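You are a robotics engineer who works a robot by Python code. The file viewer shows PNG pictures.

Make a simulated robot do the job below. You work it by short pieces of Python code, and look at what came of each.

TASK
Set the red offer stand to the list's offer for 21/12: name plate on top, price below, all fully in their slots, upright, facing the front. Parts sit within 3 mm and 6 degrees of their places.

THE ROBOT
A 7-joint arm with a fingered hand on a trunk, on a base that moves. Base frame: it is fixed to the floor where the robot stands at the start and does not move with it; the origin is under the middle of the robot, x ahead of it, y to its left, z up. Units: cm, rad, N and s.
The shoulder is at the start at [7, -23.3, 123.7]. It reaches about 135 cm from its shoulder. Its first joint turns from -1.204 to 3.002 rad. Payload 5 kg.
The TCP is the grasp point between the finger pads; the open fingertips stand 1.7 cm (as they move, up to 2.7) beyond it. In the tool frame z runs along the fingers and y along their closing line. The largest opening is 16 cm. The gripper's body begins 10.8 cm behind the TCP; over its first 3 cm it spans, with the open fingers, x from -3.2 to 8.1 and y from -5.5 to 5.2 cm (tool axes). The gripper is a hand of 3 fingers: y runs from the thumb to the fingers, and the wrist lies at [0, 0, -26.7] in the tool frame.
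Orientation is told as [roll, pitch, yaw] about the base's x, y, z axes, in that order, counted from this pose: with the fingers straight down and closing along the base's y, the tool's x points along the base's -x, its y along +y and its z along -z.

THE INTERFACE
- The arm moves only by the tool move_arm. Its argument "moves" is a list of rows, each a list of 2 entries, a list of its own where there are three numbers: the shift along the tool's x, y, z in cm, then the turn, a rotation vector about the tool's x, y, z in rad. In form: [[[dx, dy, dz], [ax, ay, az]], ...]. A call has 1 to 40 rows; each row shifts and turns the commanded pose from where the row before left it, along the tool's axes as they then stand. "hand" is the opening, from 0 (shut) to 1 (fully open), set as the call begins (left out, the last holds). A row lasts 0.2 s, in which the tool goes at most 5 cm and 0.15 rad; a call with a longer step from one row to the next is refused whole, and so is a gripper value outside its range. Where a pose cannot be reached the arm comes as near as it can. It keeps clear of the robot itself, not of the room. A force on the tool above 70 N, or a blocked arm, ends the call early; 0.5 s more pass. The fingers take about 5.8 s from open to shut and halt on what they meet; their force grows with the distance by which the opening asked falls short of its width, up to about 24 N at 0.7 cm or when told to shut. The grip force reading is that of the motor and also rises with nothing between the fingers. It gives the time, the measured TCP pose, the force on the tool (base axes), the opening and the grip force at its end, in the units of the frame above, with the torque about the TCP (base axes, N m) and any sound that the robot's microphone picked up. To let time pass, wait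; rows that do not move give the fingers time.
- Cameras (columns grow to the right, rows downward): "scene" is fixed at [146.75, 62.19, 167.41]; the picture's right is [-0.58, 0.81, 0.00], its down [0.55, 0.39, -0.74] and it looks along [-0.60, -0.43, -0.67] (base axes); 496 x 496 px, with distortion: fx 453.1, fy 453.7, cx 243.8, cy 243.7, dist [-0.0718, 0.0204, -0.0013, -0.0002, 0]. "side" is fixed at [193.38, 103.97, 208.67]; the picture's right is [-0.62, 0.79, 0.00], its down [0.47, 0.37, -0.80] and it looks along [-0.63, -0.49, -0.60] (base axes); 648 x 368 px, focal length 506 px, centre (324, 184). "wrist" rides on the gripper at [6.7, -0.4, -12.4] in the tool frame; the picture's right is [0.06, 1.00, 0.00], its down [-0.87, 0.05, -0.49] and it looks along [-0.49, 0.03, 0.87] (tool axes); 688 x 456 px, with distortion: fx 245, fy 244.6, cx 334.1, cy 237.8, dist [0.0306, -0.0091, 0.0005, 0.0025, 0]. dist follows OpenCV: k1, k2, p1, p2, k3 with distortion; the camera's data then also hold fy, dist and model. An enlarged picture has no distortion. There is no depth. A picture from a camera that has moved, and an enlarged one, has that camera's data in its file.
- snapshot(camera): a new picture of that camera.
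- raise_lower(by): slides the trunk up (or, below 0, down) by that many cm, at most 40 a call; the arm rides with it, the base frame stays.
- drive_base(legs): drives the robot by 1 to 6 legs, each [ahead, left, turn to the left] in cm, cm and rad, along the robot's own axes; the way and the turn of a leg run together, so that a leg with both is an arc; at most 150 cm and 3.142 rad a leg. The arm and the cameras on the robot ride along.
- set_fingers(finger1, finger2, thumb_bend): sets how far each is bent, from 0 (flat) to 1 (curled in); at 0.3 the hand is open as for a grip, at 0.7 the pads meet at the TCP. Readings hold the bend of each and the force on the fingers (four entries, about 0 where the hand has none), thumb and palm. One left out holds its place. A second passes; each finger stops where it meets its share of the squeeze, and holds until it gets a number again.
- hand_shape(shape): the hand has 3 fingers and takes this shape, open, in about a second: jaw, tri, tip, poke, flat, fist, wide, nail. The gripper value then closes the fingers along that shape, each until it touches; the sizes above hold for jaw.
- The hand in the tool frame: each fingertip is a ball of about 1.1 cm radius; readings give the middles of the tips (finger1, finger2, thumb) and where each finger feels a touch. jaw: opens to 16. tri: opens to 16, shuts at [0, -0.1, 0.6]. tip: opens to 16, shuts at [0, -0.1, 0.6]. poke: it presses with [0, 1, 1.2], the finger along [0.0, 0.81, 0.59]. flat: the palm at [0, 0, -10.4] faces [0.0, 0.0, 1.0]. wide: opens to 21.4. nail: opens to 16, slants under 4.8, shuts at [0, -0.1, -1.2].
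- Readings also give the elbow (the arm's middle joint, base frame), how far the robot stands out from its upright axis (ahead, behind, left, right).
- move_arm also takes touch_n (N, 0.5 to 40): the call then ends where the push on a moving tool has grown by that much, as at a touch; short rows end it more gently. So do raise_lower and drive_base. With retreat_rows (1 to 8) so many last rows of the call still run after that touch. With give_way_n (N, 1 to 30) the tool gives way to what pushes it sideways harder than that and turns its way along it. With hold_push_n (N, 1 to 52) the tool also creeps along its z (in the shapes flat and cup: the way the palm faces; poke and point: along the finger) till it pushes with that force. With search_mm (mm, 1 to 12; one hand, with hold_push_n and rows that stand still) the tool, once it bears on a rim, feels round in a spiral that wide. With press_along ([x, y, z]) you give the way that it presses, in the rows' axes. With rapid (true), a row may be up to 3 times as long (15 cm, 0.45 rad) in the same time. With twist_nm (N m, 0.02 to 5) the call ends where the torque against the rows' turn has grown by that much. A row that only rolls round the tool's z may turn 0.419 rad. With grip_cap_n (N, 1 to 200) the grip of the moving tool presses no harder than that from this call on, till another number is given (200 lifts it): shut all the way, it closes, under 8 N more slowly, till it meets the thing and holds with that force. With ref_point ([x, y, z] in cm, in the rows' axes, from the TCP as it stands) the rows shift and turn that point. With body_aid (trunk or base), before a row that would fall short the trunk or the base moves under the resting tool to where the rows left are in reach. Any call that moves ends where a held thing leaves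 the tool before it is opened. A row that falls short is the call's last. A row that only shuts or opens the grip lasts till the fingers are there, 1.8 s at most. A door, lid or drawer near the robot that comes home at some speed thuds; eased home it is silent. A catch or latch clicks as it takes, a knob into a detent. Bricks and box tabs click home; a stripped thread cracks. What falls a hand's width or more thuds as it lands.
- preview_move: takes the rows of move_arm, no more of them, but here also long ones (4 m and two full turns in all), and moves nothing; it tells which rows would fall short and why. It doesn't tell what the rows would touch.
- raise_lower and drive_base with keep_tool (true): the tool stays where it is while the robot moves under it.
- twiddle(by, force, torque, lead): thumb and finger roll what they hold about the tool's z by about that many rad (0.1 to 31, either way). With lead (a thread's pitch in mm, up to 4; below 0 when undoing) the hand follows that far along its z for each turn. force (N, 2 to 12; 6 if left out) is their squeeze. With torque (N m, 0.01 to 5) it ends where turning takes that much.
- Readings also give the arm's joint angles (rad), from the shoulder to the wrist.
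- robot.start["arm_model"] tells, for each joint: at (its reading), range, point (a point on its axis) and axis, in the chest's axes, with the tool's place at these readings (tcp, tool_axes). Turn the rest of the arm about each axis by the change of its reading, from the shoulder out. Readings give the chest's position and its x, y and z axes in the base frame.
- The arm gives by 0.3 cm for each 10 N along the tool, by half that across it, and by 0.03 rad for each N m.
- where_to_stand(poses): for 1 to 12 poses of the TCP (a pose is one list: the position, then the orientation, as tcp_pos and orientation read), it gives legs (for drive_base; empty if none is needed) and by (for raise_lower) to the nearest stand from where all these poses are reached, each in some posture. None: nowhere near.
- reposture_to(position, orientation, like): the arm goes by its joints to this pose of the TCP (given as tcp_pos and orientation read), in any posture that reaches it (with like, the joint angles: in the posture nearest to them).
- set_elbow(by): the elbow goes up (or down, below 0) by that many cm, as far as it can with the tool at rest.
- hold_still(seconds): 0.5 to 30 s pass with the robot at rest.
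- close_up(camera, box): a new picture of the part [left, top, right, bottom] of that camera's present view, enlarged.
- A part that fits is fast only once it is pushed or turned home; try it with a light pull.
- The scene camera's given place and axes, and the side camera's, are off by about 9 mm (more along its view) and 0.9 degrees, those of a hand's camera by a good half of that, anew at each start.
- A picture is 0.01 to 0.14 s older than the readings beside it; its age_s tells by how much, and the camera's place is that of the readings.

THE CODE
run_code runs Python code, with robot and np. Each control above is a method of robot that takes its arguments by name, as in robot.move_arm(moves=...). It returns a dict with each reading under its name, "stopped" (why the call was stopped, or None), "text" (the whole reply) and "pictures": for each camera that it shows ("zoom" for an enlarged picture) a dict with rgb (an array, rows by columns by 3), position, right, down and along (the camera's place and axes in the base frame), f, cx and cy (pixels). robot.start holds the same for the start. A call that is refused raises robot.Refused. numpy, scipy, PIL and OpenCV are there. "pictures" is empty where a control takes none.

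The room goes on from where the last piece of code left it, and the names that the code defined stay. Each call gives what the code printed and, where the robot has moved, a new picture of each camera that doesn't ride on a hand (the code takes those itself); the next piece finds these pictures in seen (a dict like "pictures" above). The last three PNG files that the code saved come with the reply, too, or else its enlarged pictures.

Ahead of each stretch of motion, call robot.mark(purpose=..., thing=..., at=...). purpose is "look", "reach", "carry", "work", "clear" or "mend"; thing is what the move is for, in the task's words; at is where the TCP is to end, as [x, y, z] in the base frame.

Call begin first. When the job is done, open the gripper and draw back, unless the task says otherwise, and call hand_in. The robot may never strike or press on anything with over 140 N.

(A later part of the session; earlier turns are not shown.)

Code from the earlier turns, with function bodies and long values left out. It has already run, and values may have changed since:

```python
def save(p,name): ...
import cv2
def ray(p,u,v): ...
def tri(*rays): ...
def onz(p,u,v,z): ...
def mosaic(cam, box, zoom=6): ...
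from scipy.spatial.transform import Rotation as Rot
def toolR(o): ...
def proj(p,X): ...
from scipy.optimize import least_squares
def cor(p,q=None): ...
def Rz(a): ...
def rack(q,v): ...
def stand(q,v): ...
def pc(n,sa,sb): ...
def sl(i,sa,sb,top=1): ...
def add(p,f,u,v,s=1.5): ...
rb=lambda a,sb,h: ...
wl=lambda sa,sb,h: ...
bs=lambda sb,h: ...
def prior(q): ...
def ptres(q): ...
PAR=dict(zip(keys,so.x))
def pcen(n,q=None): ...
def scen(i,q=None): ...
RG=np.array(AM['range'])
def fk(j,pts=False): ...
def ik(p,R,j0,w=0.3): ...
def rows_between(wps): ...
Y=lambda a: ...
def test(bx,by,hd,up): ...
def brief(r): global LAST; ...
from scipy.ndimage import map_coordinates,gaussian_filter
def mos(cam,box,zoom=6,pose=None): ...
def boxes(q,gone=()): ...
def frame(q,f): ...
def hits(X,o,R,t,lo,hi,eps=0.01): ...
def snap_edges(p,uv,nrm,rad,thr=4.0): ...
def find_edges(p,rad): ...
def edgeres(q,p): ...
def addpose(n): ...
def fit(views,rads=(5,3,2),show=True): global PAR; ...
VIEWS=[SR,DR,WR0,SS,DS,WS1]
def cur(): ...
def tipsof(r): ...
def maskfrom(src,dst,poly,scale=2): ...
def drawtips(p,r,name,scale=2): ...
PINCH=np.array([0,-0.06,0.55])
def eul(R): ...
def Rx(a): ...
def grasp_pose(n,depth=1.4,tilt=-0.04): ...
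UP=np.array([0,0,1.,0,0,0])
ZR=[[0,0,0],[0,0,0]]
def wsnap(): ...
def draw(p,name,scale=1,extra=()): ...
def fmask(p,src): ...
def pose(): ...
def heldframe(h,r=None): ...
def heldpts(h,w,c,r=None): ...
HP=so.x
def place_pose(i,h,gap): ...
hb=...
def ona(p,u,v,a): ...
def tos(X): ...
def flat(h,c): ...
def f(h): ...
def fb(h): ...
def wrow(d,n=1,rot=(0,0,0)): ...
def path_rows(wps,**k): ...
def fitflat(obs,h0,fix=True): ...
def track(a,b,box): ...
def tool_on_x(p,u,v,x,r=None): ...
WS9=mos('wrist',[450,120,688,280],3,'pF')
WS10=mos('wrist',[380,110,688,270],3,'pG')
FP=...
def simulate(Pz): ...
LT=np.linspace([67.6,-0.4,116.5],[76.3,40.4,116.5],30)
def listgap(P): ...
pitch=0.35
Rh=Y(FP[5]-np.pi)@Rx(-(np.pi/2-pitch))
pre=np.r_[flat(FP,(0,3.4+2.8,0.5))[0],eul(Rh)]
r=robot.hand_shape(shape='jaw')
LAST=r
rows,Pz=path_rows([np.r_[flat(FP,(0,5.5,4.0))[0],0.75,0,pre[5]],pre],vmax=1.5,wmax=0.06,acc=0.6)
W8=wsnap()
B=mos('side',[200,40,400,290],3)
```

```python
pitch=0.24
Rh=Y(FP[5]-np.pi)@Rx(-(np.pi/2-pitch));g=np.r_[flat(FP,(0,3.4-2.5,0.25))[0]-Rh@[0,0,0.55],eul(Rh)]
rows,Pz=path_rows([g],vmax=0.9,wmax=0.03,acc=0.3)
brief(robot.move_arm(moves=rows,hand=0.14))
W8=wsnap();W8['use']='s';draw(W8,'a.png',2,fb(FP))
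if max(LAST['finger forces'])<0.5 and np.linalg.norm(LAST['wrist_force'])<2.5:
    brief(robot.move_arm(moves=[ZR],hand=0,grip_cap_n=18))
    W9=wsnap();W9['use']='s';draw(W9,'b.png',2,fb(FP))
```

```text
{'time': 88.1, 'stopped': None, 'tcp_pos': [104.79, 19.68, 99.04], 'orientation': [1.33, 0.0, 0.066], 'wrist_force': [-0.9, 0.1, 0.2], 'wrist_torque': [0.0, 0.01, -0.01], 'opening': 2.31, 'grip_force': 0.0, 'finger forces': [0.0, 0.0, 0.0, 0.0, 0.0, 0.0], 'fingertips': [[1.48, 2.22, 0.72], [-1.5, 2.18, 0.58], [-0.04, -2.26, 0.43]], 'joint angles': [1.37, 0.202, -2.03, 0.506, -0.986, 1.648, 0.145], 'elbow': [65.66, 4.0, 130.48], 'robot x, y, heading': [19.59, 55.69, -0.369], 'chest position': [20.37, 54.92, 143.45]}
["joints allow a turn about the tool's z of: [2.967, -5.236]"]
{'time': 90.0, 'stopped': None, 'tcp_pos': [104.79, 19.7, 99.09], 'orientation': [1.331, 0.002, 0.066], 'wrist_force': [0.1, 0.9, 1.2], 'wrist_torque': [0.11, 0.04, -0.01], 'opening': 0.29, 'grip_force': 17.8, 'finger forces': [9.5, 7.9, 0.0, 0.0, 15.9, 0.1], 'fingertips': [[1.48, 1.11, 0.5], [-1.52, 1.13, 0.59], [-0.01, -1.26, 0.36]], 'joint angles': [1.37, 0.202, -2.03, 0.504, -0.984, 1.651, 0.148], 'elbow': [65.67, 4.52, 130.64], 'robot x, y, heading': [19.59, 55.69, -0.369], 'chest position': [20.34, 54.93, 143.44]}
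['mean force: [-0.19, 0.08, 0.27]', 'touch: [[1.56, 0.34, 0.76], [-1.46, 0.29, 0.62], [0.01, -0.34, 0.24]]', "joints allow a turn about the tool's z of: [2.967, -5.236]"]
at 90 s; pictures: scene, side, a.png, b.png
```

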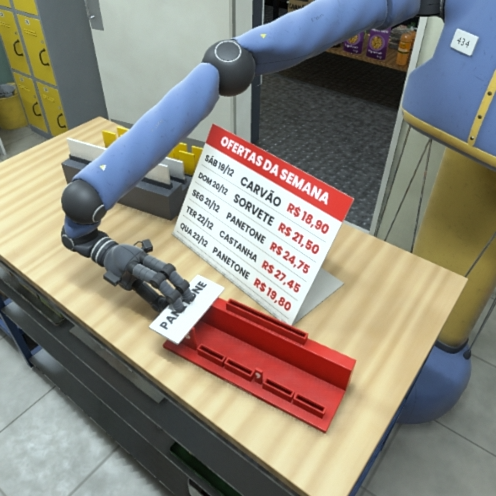

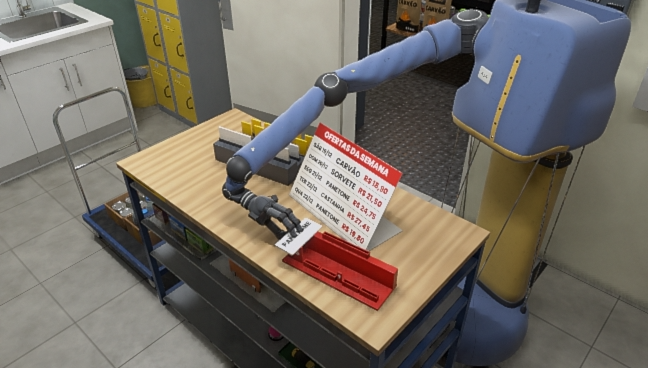

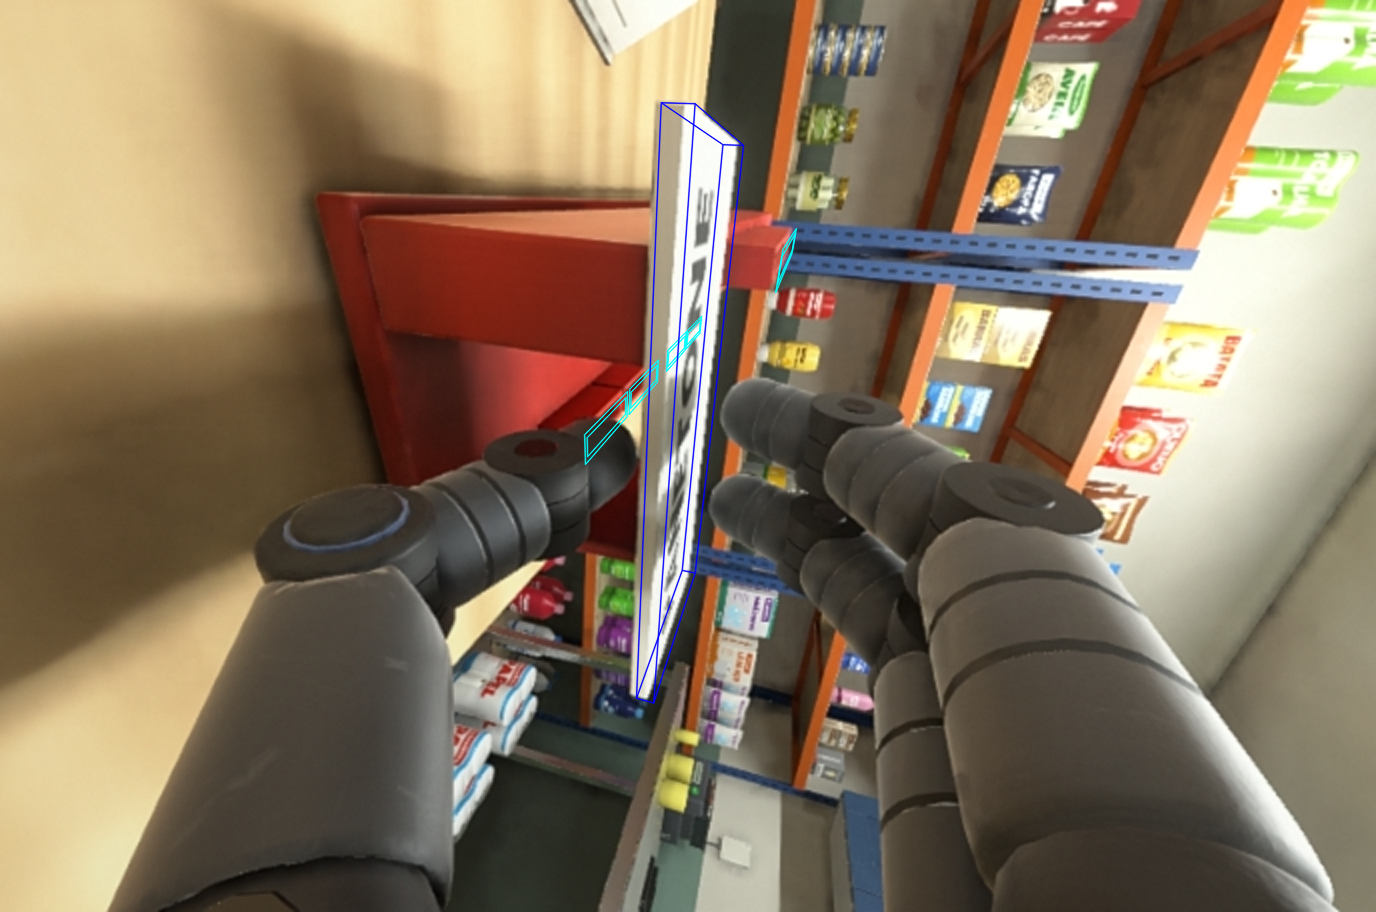

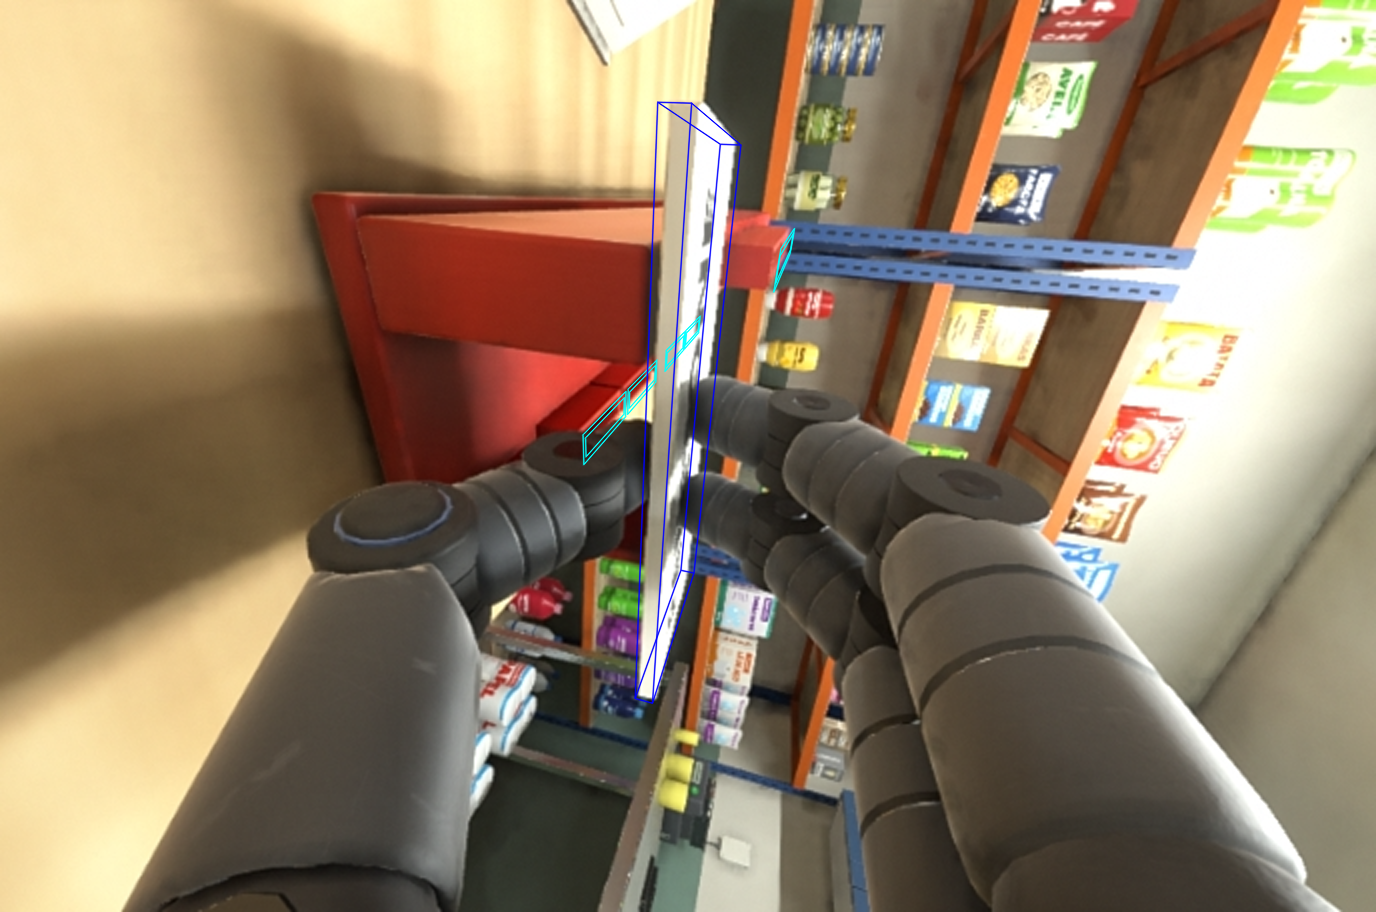

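```python
b=scen(0)
robot.mark(purpose='carry',thing='PANETONE name plate',at=[float(b[0]),float(b[1]),float(b[2]+2.9)])
c=pose()
rows,Pz=path_rows([c+UP*2,np.r_[c[0]-0.8,c[1]+0.5,105,0.9,0,c[5]-0.1]],vmax=1.2,wmax=0.08,acc=0.4)
brief(robot.move_arm(moves=rows))
W9=wsnap();W9['use']='s';draw(W9,'b.png',2)
```

```text
{'time': 92.4, 'stopped': None, 'tcp_pos': [104.14, 20.25, 105.14], 'orientation': [0.897, -0.003, -0.033], 'wrist_force': [-0.5, 0.1, -0.3], 'wrist_torque': [0.0, 0.0, 0.02], 'opening': 0.22, 'grip_force': 18.6, 'finger forces': [8.8, 7.9, 0.1, 0.0, 17.2, 0.1], 'fingertips': [[1.52, 1.06, 0.69], [-1.52, 1.13, 0.59], [-0.01, -1.18, 0.38]], 'joint angles': [1.429, 0.447, -1.552, 1.031, -1.196, 0.77, 0.342], 'elbow': [58.61, -6.6, 135.97], 'robot x, y, heading': [19.59, 55.69, -0.369], 'chest position': [20.33, 54.8, 143.44]}
['touch: [[1.55, 0.17, 0.56], [-1.5, 0.33, 0.64], [-0.05, -0.32, 0.43]]', "joints allow a turn about the tool's z of: [2.793, -4.363]"]
at 92 s; pictures: scene, side, b.png
```

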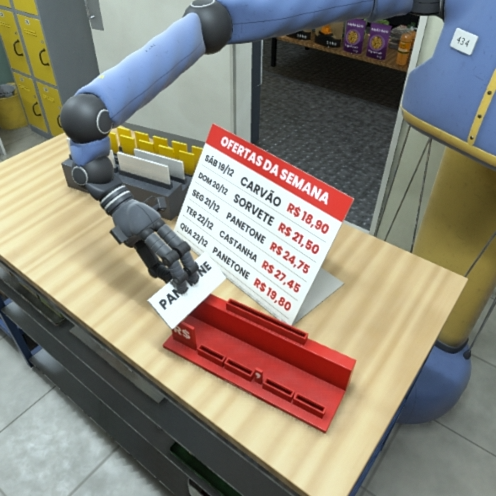

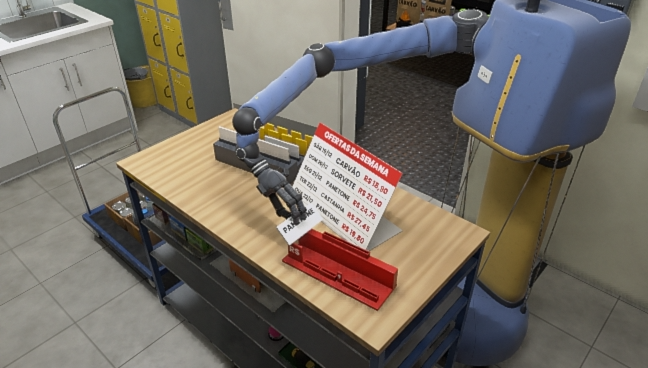

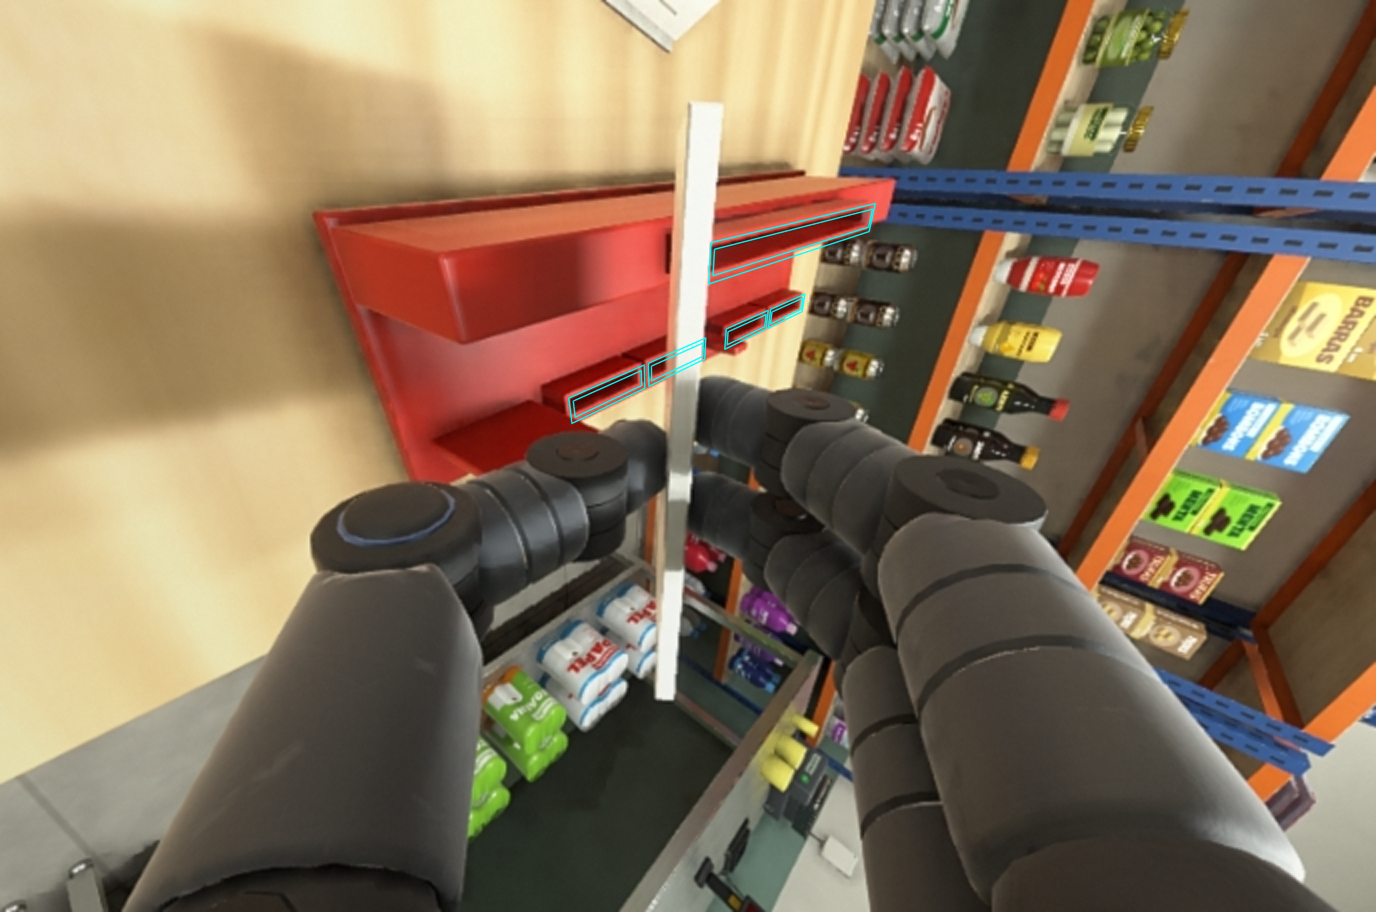

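```python
def fitheld(ob,w,h0,H=None,r=None):
    def f(h):
        res=[(proj(cor(p),heldpts(h,w,c,r))[0]-[u,v])/s for p,c,u,v,s in ob]
        if H: res.append([(h[6]-H)/0.005])
        return np.concatenate(res)
    so=least_squares(f,h0);print(np.round(so.x,3).tolist(),so.fun);return so.x
HP=fitheld([(W9,(1,-1,0),688/2,101/2,.5),(W9,(1,1,0),723/2,103/2,.5),(W9,(-1,-1,0),657/2,699/2,.5),(W9,(-1,1,0),674/2,700/2,.5),(W9,(1,-1,1),678/2,141/2,1)],16,HP,6.8)
def place_pose(i,h,gap,flip=False):
    Rp=Y(PAR['syaw']+(-np.pi/2 if flip else np.pi/2));Rt=Rp@Rot.from_rotvec(h[3:6]).as_matrix().T
    return np.r_[scen(i)+[0,0,gap+h[6]]-Rt@h[:3],eul(Rt)]
g=place_pose(0,HP,1.8,True);print(g);c=pose()
rows,Pz=path_rows([[101.5,28,108.6,0.35,0,-0.75],g],vmax=1.5,wmax=0.075,acc=0.4);print(len(rows))
pv=robot.preview_move(moves=rows)['text'];print(pv)
print(min(listgap(P) for j,P,e in simulate(Pz)))
if pv.startswith('every'):
    brief(robot.move_arm(moves=rows))
    W6=wsnap();W6['use']='s';R6=LAST
    draw(W6,'a.png',2,hb(HP,16))
    S6=mos('scene',[205,240,335,365],6);S6['use']='s';draw(S6,'b.png',1.5,hb(HP,16))
```

```text
[0.067, -0.067, -1.873, 0.014, -0.006, -0.019, 6.8] [ 0.17  0.08 -0.18 -0.06 -0.51  0.29  0.5  -0.28  0.04 -0.08  0.  ]
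[ 99.41  35.76 107.42   0.01   0.01  -1.52]
27
every row is in reach
fingertips at the last pose, as now bent (base frame): [[100.3, 37.2, 106.7], [100.6, 34.2, 106.8], [98.2, 35.6, 107.0]]
18.952904613866433
{'time': 98.7, 'stopped': None, 'tcp_pos': [99.25, 35.83, 107.56], 'orientation': [0.018, 0.009, -1.523], 'wrist_force': [0.6, 0.2, -0.9], 'wrist_torque': [0.0, -0.02, 0.0], 'opening': 0.21, 'grip_force': 17.7, 'finger forces': [8.9, 7.8, 0.0, 0.0, 16.8, 0.0], 'fingertips': [[1.5, 1.04, 0.56], [-1.52, 1.13, 0.59], [-0.01, -1.18, 0.38]], 'joint angles': [1.805, 0.134, -1.936, 1.473, -1.243, 0.25, 2.498], 'elbow': [67.52, 7.91, 155.24], 'robot x, y, heading': [19.59, 55.69, -0.369], 'chest position': [20.33, 55.03, 143.46]}
['touch: [[1.47, 0.19, 0.6], [-1.53, 0.26, 0.57], [0.05, -0.27, 0.38]]', "joints allow a turn about the tool's z of: [0.524, -5.76]"]
at 99 s; pictures: scene, side, a.png, b.png
```

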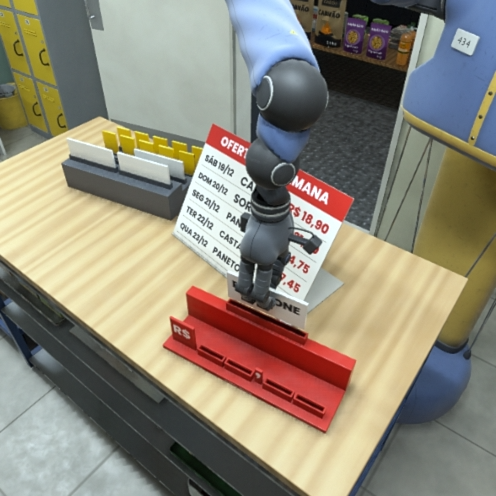

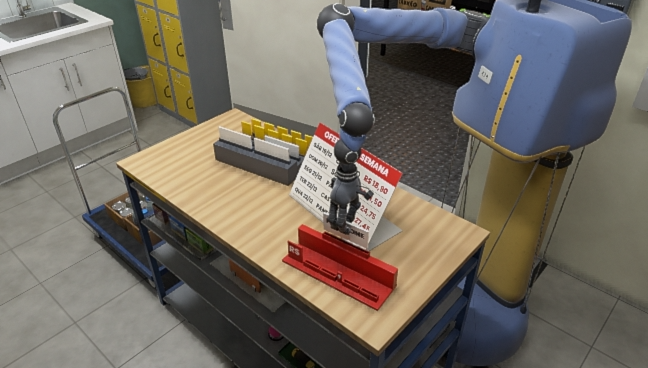

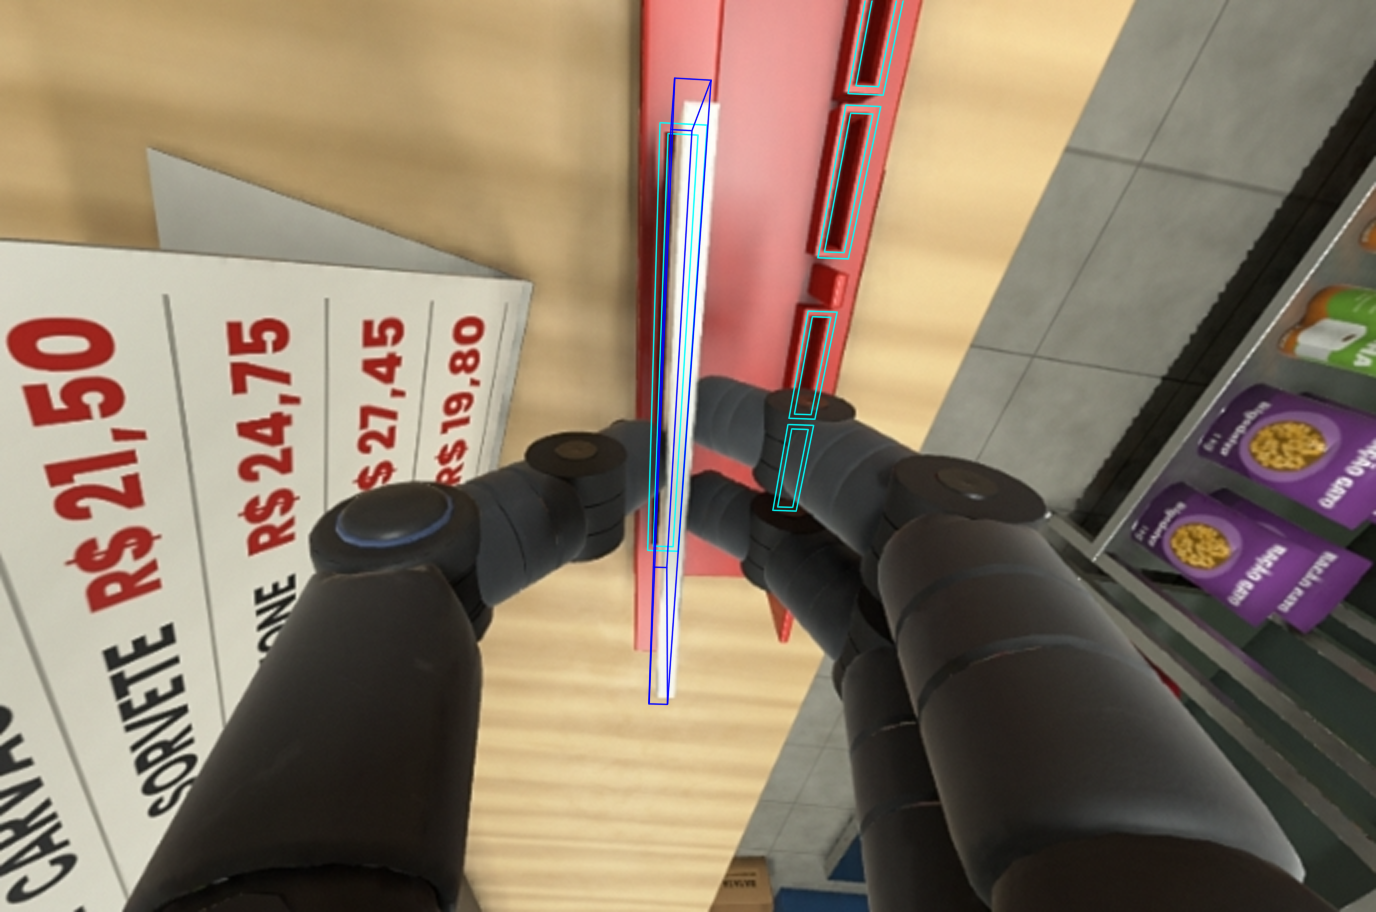

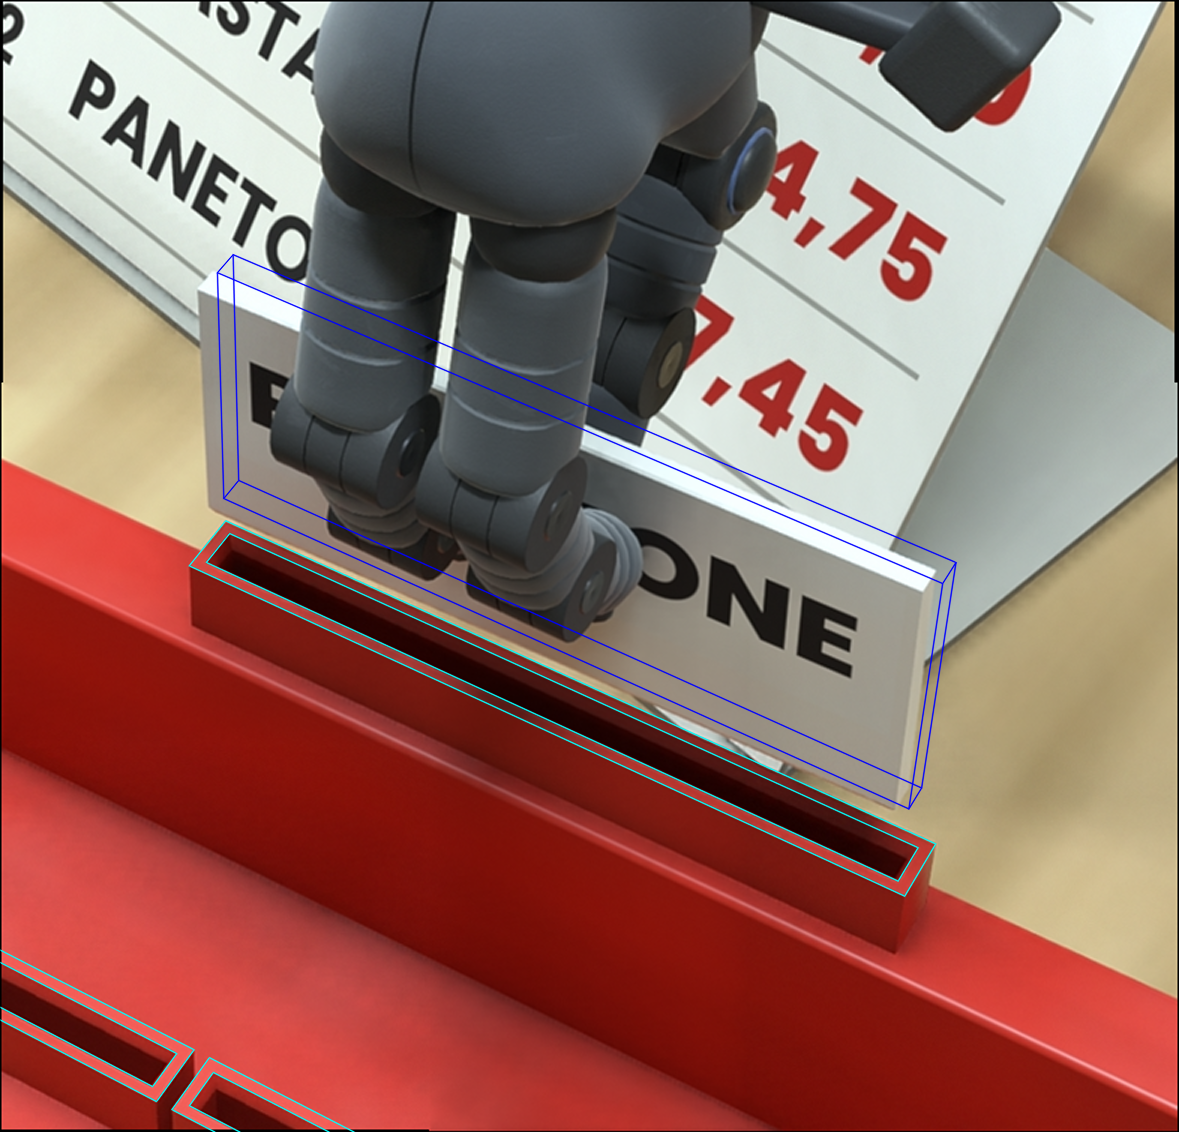

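```python
r=robot.snapshot(camera='wrist');print([k for k in r],r['pictures']['wrist']['position'],W6['position'])
def local_pose(p,name,rads=(8,4,2.5),also=()):
    # refine this one wrist picture's pose on the fixed things
    ks=[f'{name}{i}' for i in range(6)]
    for k in ks: PAR[k]=0.0
    for a in (p,)+tuple(also): a['pose']=name
    for rad in rads:
        find_edges(p,rad)
        so=least_squares(lambda x:np.r_[edgeres({**PAR,**dict(zip(ks,x))},p)/1.5,x[:3]/0.2,x[3:]/0.2],[PAR[k] for k in ks],loss='soft_l1',f_scale=0.7)
        PAR.update(zip(ks,so.x))
    print('cam fix',so.x,len(p['E']),np.median(np.abs(edgeres(PAR,p))).round(2))
WZ=mos('wrist',[270,0,480,360],3);WZ['use']='s'
WZ['mask']=[maskfrom(W6,WZ,a) for a in [[(668,125),(682,95),(725,97),(680,705),(650,705)],[(690,370),(760,378),(860,395),(1050,490),(1376,912),(850,912),(685,540)],[(300,520),(520,440),(610,415),(670,415),(665,500),(480,650),(300,912)]]]
local_pose(WZ,'loc',also=(W6,))
ob=[(W6,(1,-1,0),685/2,101/2,.7),(W6,(1,1,0),719/2,103/2,.7),(W6,(-1,-1,0),657/2,697/2,.7),(W6,(-1,1,0),674/2,698/2,.7),
(S6,(-1,1,0),198/1.5,291/1.5,1),(S6,(-1,-1,0),214/1.5,273/1.5,1),(S6,(1,1,0),922/1.5,593/1.5,1),(S6,(1,-1,0),936/1.5,572/1.5,1),(S6,(-1,1,.974),209/1.5,507/1.5,1),(S6,(1,1,.974),895/1.5,805/1.5,1.5)]
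HP=fitheld(ob,16,HP,6.8)
HE=[((-1,1,0),(1,1,0)),((-1,-1,0),(1,-1,0)),((1,-1,0),(1,1,0)),((-1,-1,0),(-1,1,0))]
def refine_held(h,w,views,rads=(3,2)):
    ch=1-0.18/h[6]
    E=HE+[((i,j,0),(i,j,ch)) for i in (-1,1) for j in (-1,1)]+[((-1,j,ch),(1,j,ch)) for j in (-1,1)]
    for rad in rads:
        M=[];R,t=heldframe(h)
        for p in views:
            c=cor(p);m=np.ones(p['rgb'].shape[:2],np.uint8)
            for poly in p.get('hmask',[]): cv2.fillPoly(m,[np.array(poly,np.int32)],0)
            m=cv2.erode(m,np.ones((5,5),np.uint8),borderValue=0)
            for a,b in E:
                a=np.array(a,float);b=np.array(b,float);e=proj(c,heldpts(h,w,[a,b]));Ln=np.linalg.norm(e[1]-e[0])
                if Ln<8: continue
                n=int(np.clip(Ln/6,2,25));s=(3+(np.arange(n)+.5)/n*(Ln-6))/Ln;fr=a+s[:,None]*(b-a);X=heldpts(h,w,fr);uv=proj(c,X)
                ok=~hits(X,c['position'],R,t,[-w/2,-.3,0],[w/2,.3,h[6]*ch],0.002)&(map_coordinates(m,[uv[:,1],uv[:,0]],order=0)>0)
                if not ok.any(): continue
                d=(e[1]-e[0])/Ln;nr=np.tile([-d[1],d[0]],(ok.sum(),1));wv,g=snap_edges(p,uv[ok],nr,rad)
                if g.any(): M.append((c,fr[ok][g],wv[g],nr[g]))
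        so=least_squares(lambda x:np.concatenate([((proj(c,heldpts(np.r_[x,h[6]],w,fr))-wv)*nr).sum(1) for c,fr,wv,nr in M]+[(x-h[:6])/np.array([.5,.5,.5,.1,.1,.1])]),h[:6],loss='soft_l1',f_scale=0.5)
        h=np.r_[so.x,h[6]]
    print('held',np.round(h,3).tolist(),len(so.fun),np.median(np.abs(so.fun)).round(2));return h
S6['hmask']=[np.array([(310,150),(760,0),(780,250),(650,450),(650,650),(470,660),(260,480)])/1.5];WZ['hmask']=[]
HP=refine_held(HP,16,[S6,WZ])
def slot_error(i,h,w):
    R,t=heldframe(h);Rs=Rz(PAR['syaw']);bot=heldpts(h,w,(0,0,1))[0]
    Rd=min([Y(PAR['syaw']+s*np.pi/2) for s in (1,-1)],key=lambda A:np.linalg.norm(A-R))
    rv=Rot.from_matrix(Rd@R.T).as_rotvec()
    print('bottom - slot (stand axes)',(bot-scen(i))@Rs,'turn needed',np.round(rv@Rs,4).tolist())
    return bot,rv
bot,rv=slot_error(0,HP,16)
draw(WZ,'a.png',1,hb(HP,16));draw(S6,'b.png',1.5,hb(HP,16))
```

```text
['stopped', 'text', 'taken', 'pictures'] [ 98.5   42.16 119.86] [ 98.5   42.16 119.86]
cam fix [ 0.08 -0.02  0.11 -0.01 -0.05 -0.02] 188 0.13
[-0.201, 0.26, -1.619, 0.035, 0.005, -0.024, 6.8] [-0.66 -0.74 -0.12 -0.9  -0.29 -0.64  0.34 -1.32 -1.3  -0.55 -1.53 -0.95 -0.43  0.1  -0.87 -0.29  0.51 -0.59  0.42  1.65 -0.05]
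held [-0.216, 0.248, -1.66, 0.019, 0.009, -0.022, 6.8] 242 0.28
bottom - slot (stand axes) [ 0.14 -0.1   1.73] turn needed [-0.0177, -0.001, -0.001]
at 99 s; pictures: a.png, b.png
```

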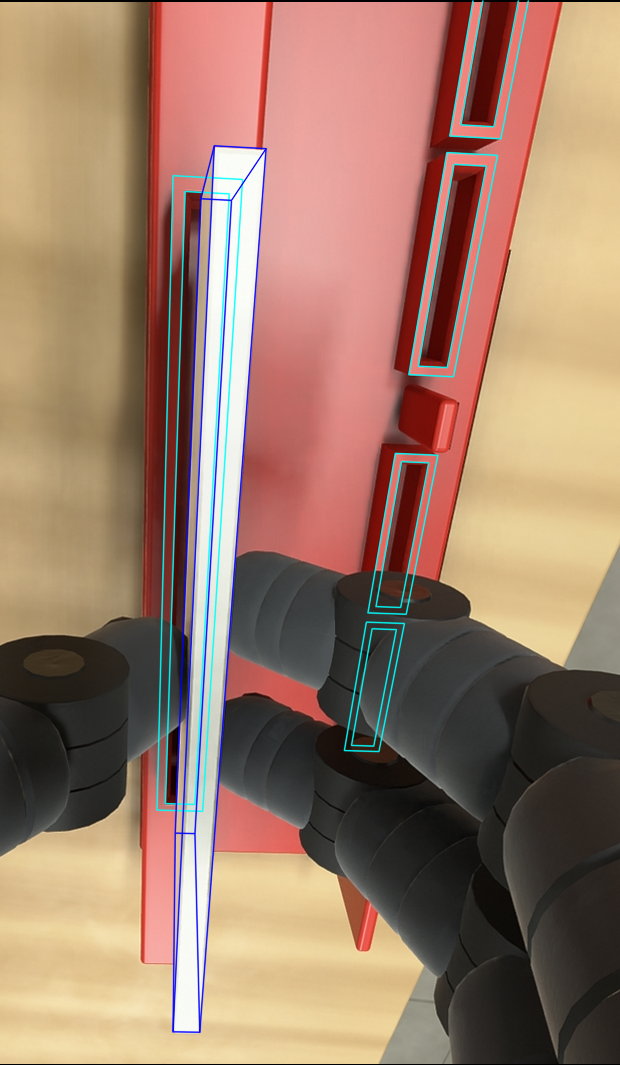

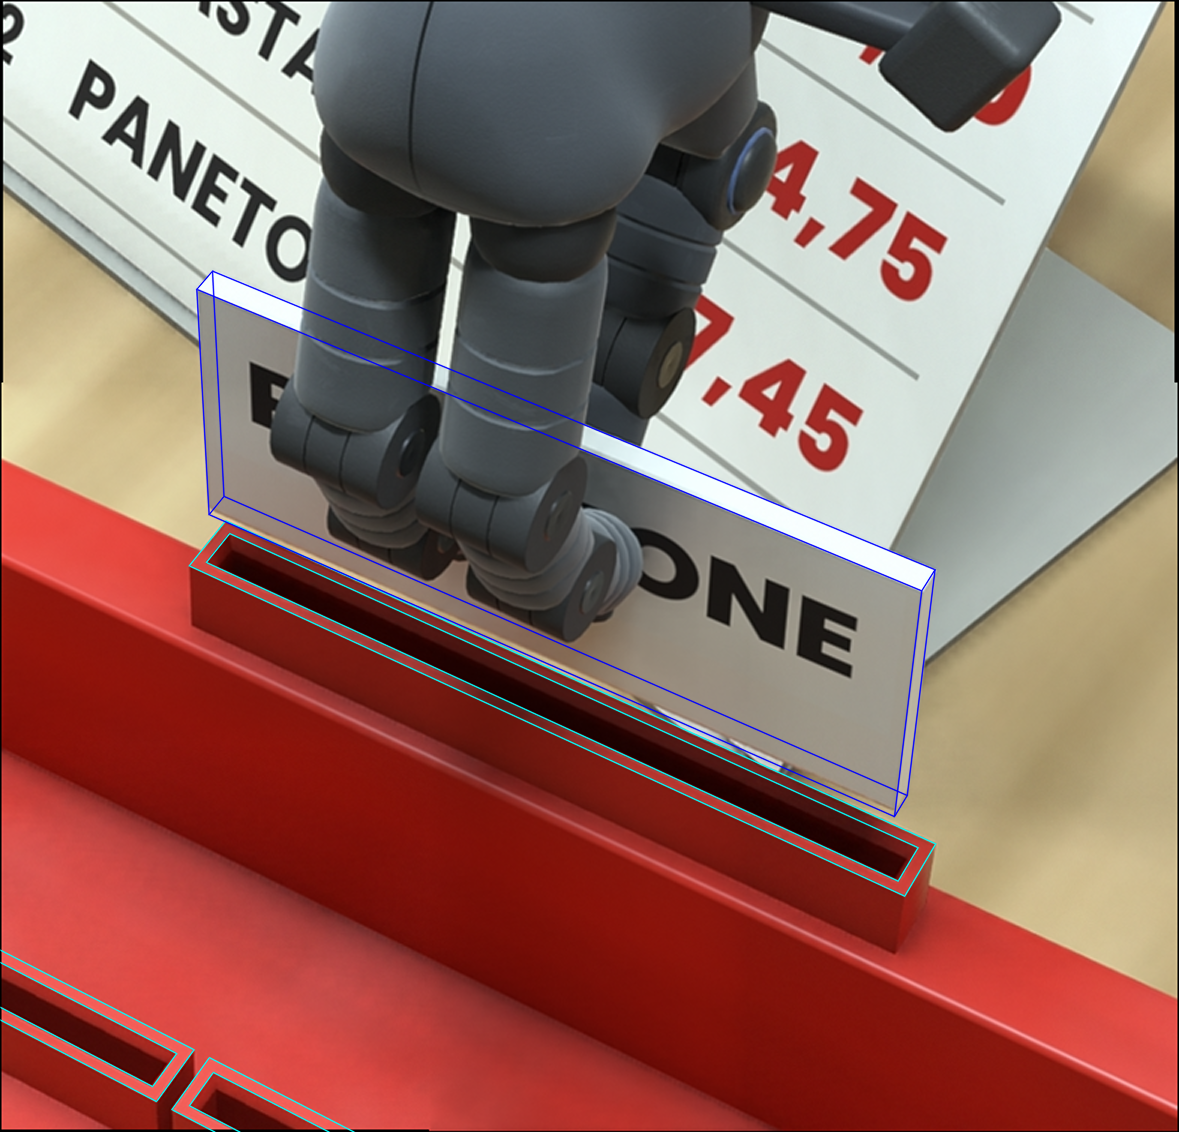

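```python
def insert_rows(i,bot,rv,gap=0.5,extra=0.35):
    p0,Rt=cur();dR=Rot.from_rotvec(rv).as_matrix();tb=scen(i)+[0,0,gap]
    p1=tb+dR@(p0-bot);n=max(2,int(np.ceil((p0[2]-p1[2])/0.45)))
    w=[(p0+(p1-p0)*k/n,Rot.from_rotvec(rv*k/n).as_matrix()@Rt) for k in range(n+1)]
    D=gap+PAR['hs']
    for d in list(np.linspace(0,D-0.35,8)[1:])+list(np.arange(D-0.35+0.14,D+extra+1e-6,0.14)): w.append((p1-[0,0,d],dR@Rt))
    return rows_between(w),p1[2]-D
rows,zend=insert_rows(0,bot,rv);print(zend)
brief(robot.move_arm(moves=rows,touch_n=3))
W6=wsnap();W6['use']='s';draw(W6,'a.png',2)
seat=lambda i,w,H:[((Y(PAR['syaw']+np.pi/2),scen(i)+[0,0,H-PAR['hs']]),[-w/2,-.3,0],[w/2,.3,H],'held')]
S6=mos('scene',[205,240,335,365],6);S6['use']='s';draw(S6,'b.png',1.5,seat(0,16,6.8))
```

```text
103.86011121075111
{'time': 102.1, 'stopped': "stopped in row 14: the force on the tool changed by as much as was asked; the commanded pose now lies on the row's line, as far along as the tool got", 'tcp_pos': [99.18, 35.85, 103.72], 'orientation': [0.017, -0.005, -1.522], 'wrist_force': [-0.8, 1.9, 0.3], 'wrist_torque': [0.03, 0.03, -0.02], 'opening': 0.2, 'grip_force': 17.5, 'finger forces': [9.0, 7.6, 0.0, 0.0, 16.9, 0.1], 'fingertips': [[1.5, 1.04, 0.56], [-1.52, 1.13, 0.59], [0.04, -1.32, 0.44]], 'joint angles': [1.761, 0.122, -1.95, 1.464, -1.23, 0.202, 2.499], 'elbow': [68.59, 8.0, 152.77], 'robot x, y, heading': [19.59, 55.69, -0.369], 'chest position': [20.32, 55.07, 143.46]}
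['touch: [[1.51, 0.19, 0.57], [-1.46, 0.35, 0.64], [-0.05, -0.45, 0.35]]', "joints allow a turn about the tool's z of: [0.524, -5.76]", "stopped in row 14: the force on the tool changed by as much as was asked; the commanded pose now lies on the row's line, as far along as the tool got"]
at 102 s; pictures: scene, side, a.png, b.png
```

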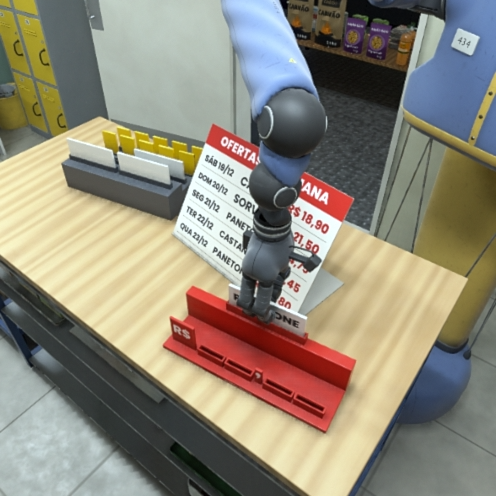

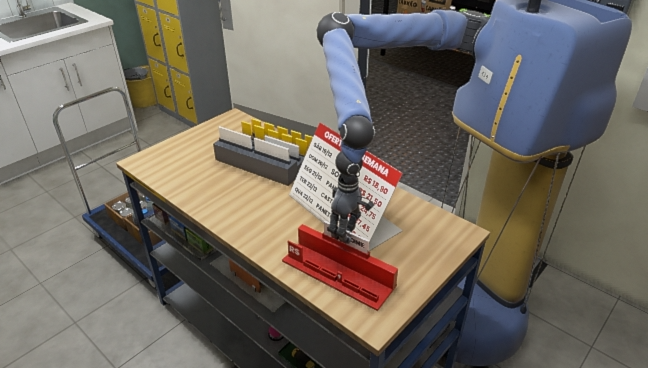

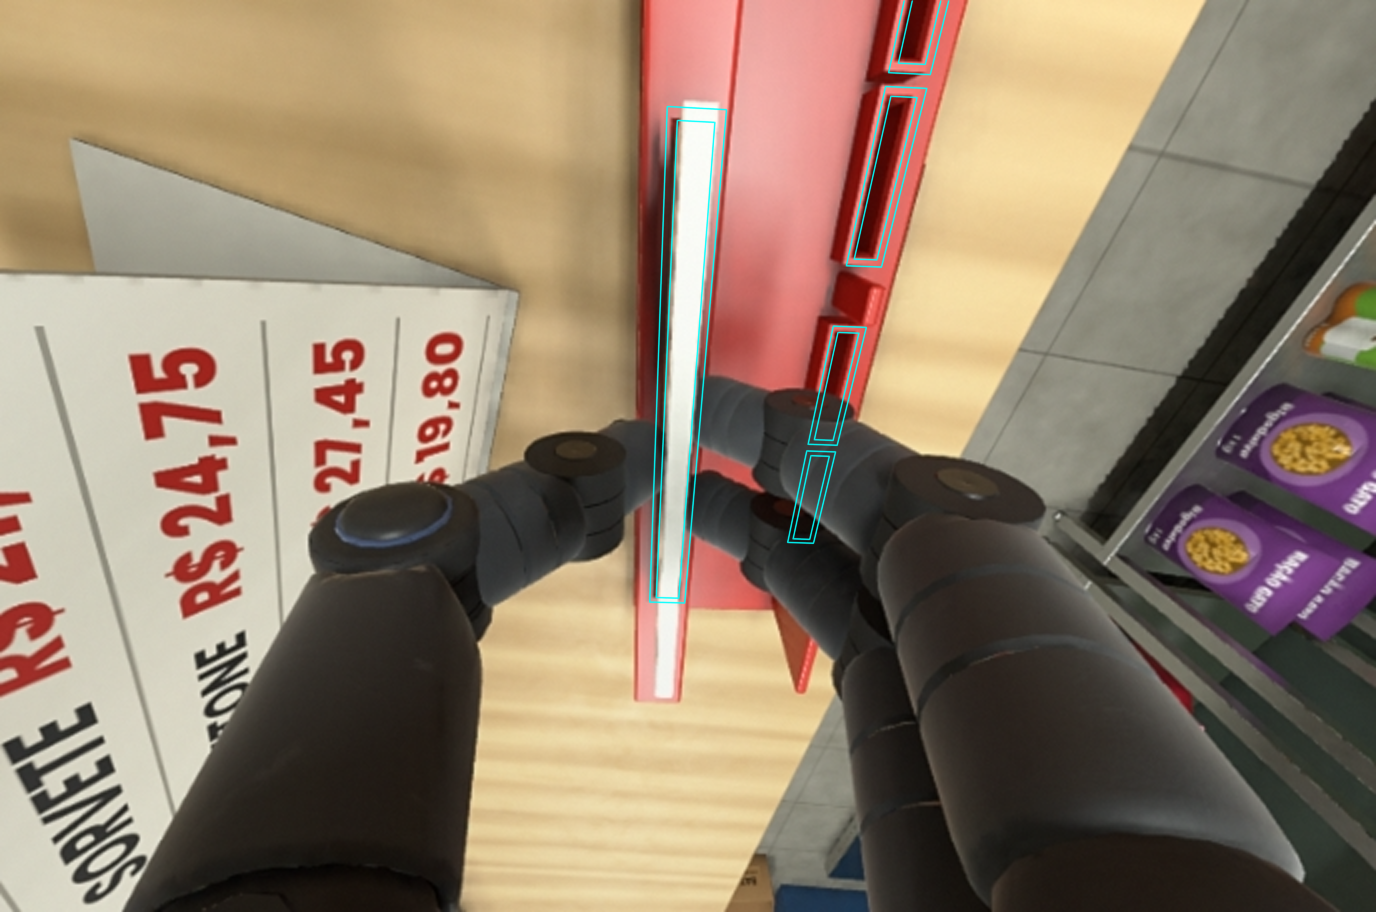

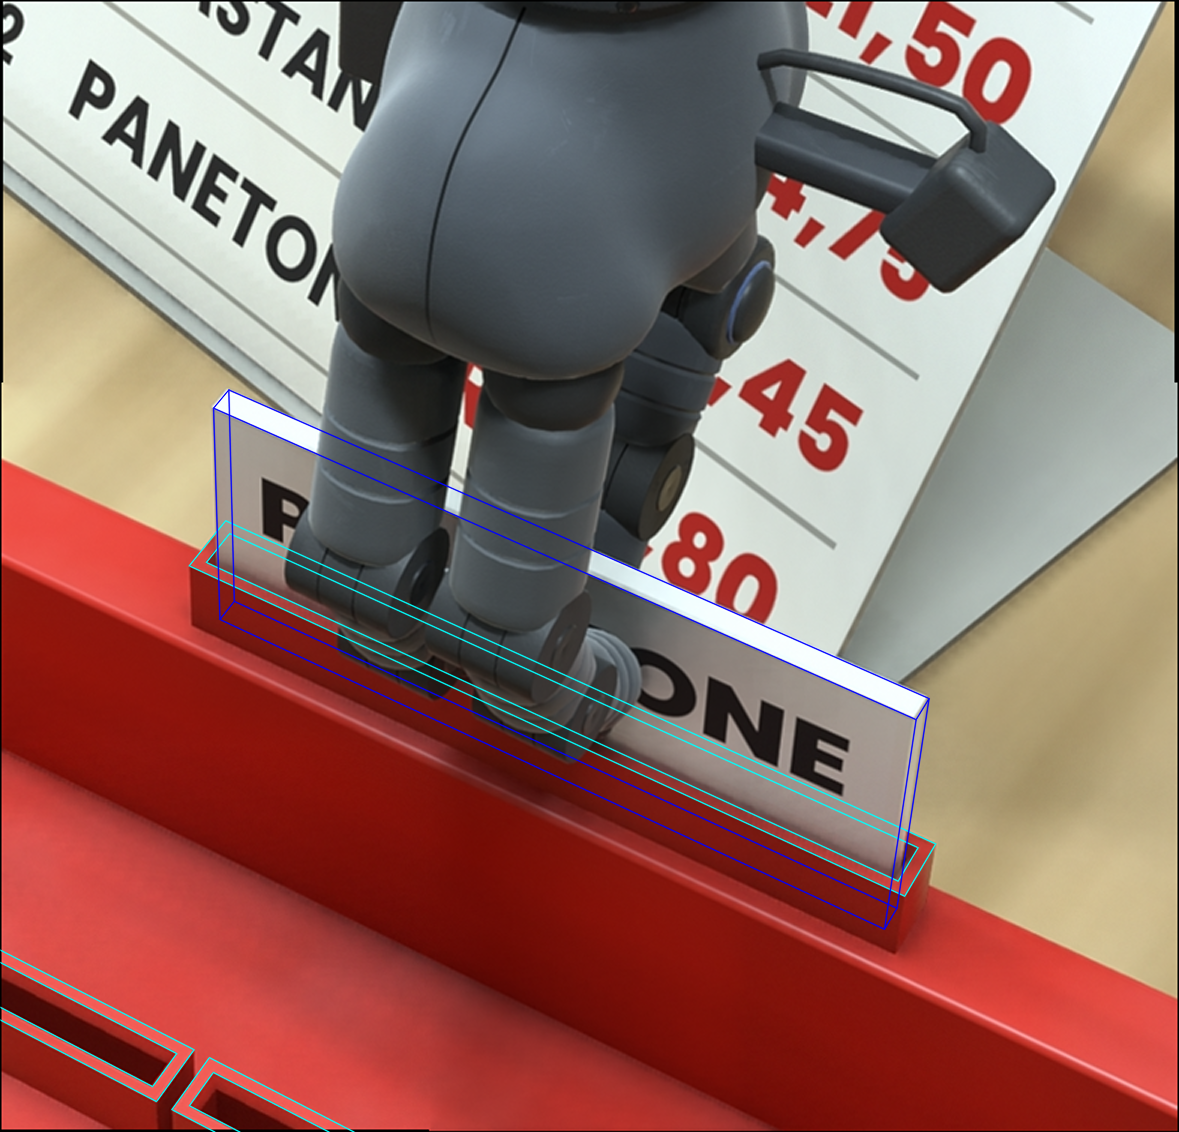

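```python
c=pose();robot.mark(purpose='clear',thing='PANETONE name plate',at=[float(c[0]),float(c[1]),float(c[2]+6)])
r=robot.move_arm(moves=[ZR],hand=0.12);brief(r)
W7=wsnap();W7['use']='s';draw(W7,'c.png',2)
rows,Pz=path_rows([pose()+UP*6],vmax=2,acc=0.6)
brief(robot.move_arm(moves=rows))
W6=wsnap();W6['use']='s'
WZ=mos('wrist',[270,0,480,360],3);WZ['use']='s';WZ['mask']=fmask(WZ,W6)+[maskfrom(W6,WZ,[(668,125),(682,95),(725,97),(680,705),(650,705)])]
local_pose(WZ,'loc',also=(W6,));draw(WZ,'a.png',1,seat(0,16,6.8))
S6=mos('scene',[205,240,335,365],6);S6['use']='s';draw(S6,'b.png',1.5,seat(0,16,6.8))
```

```text
{'time': 103.2, 'stopped': None, 'tcp_pos': [99.17, 35.76, 103.81], 'orientation': [0.018, -0.008, -1.521], 'wrist_force': [-0.4, -0.2, 0.3], 'wrist_torque': [-0.02, 0.0, 0.0], 'opening': 1.87, 'grip_force': 0.1, 'finger forces': [0.0, 0.0, 0.0, 0.1, 0.0, 0.1], 'fingertips': [[1.49, 1.93, 0.7], [-1.53, 2.01, 0.55], [-0.02, -2.12, 0.59]], 'joint angles': [1.761, 0.122, -1.95, 1.464, -1.232, 0.202, 2.499], 'elbow': [68.59, 8.0, 152.77], 'robot x, y, heading': [19.59, 55.69, -0.369], 'chest position': [20.32, 55.04, 143.46]}
['mean force: [-0.06, 1.07, 0.19]', "joints allow a turn about the tool's z of: [0.524, -5.76]"]
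{'time': 105.0, 'stopped': None, 'tcp_pos': [99.17, 35.59, 109.81], 'orientation': [0.018, -0.008, -1.523], 'wrist_force': [-0.4, 0.4, -0.8], 'wrist_torque': [-0.02, 0.0, 0.0], 'opening': 1.88, 'grip_force': 0.1, 'finger forces': [0.1, 0.0, 0.1, 0.0, 0.0, 0.1], 'fingertips': [[1.49, 1.93, 0.7], [-1.53, 2.01, 0.55], [-0.02, -2.12, 0.59]], 'joint angles': [1.861, 0.12, -1.972, 1.489, -1.225, 0.291, 2.52], 'elbow': [67.34, 8.84, 158.04], 'robot x, y, heading': [19.59, 55.69, -0.369], 'chest position': [20.44, 55.01, 143.55]}
["joints allow a turn about the tool's z of: [0.524, -5.76]"]
cam fix [ 0.04 -0.04  0.08 -0.    0.03  0.03] 176 0.12
at 105 s; pictures: scene, side, c.png, a.png, b.png
```

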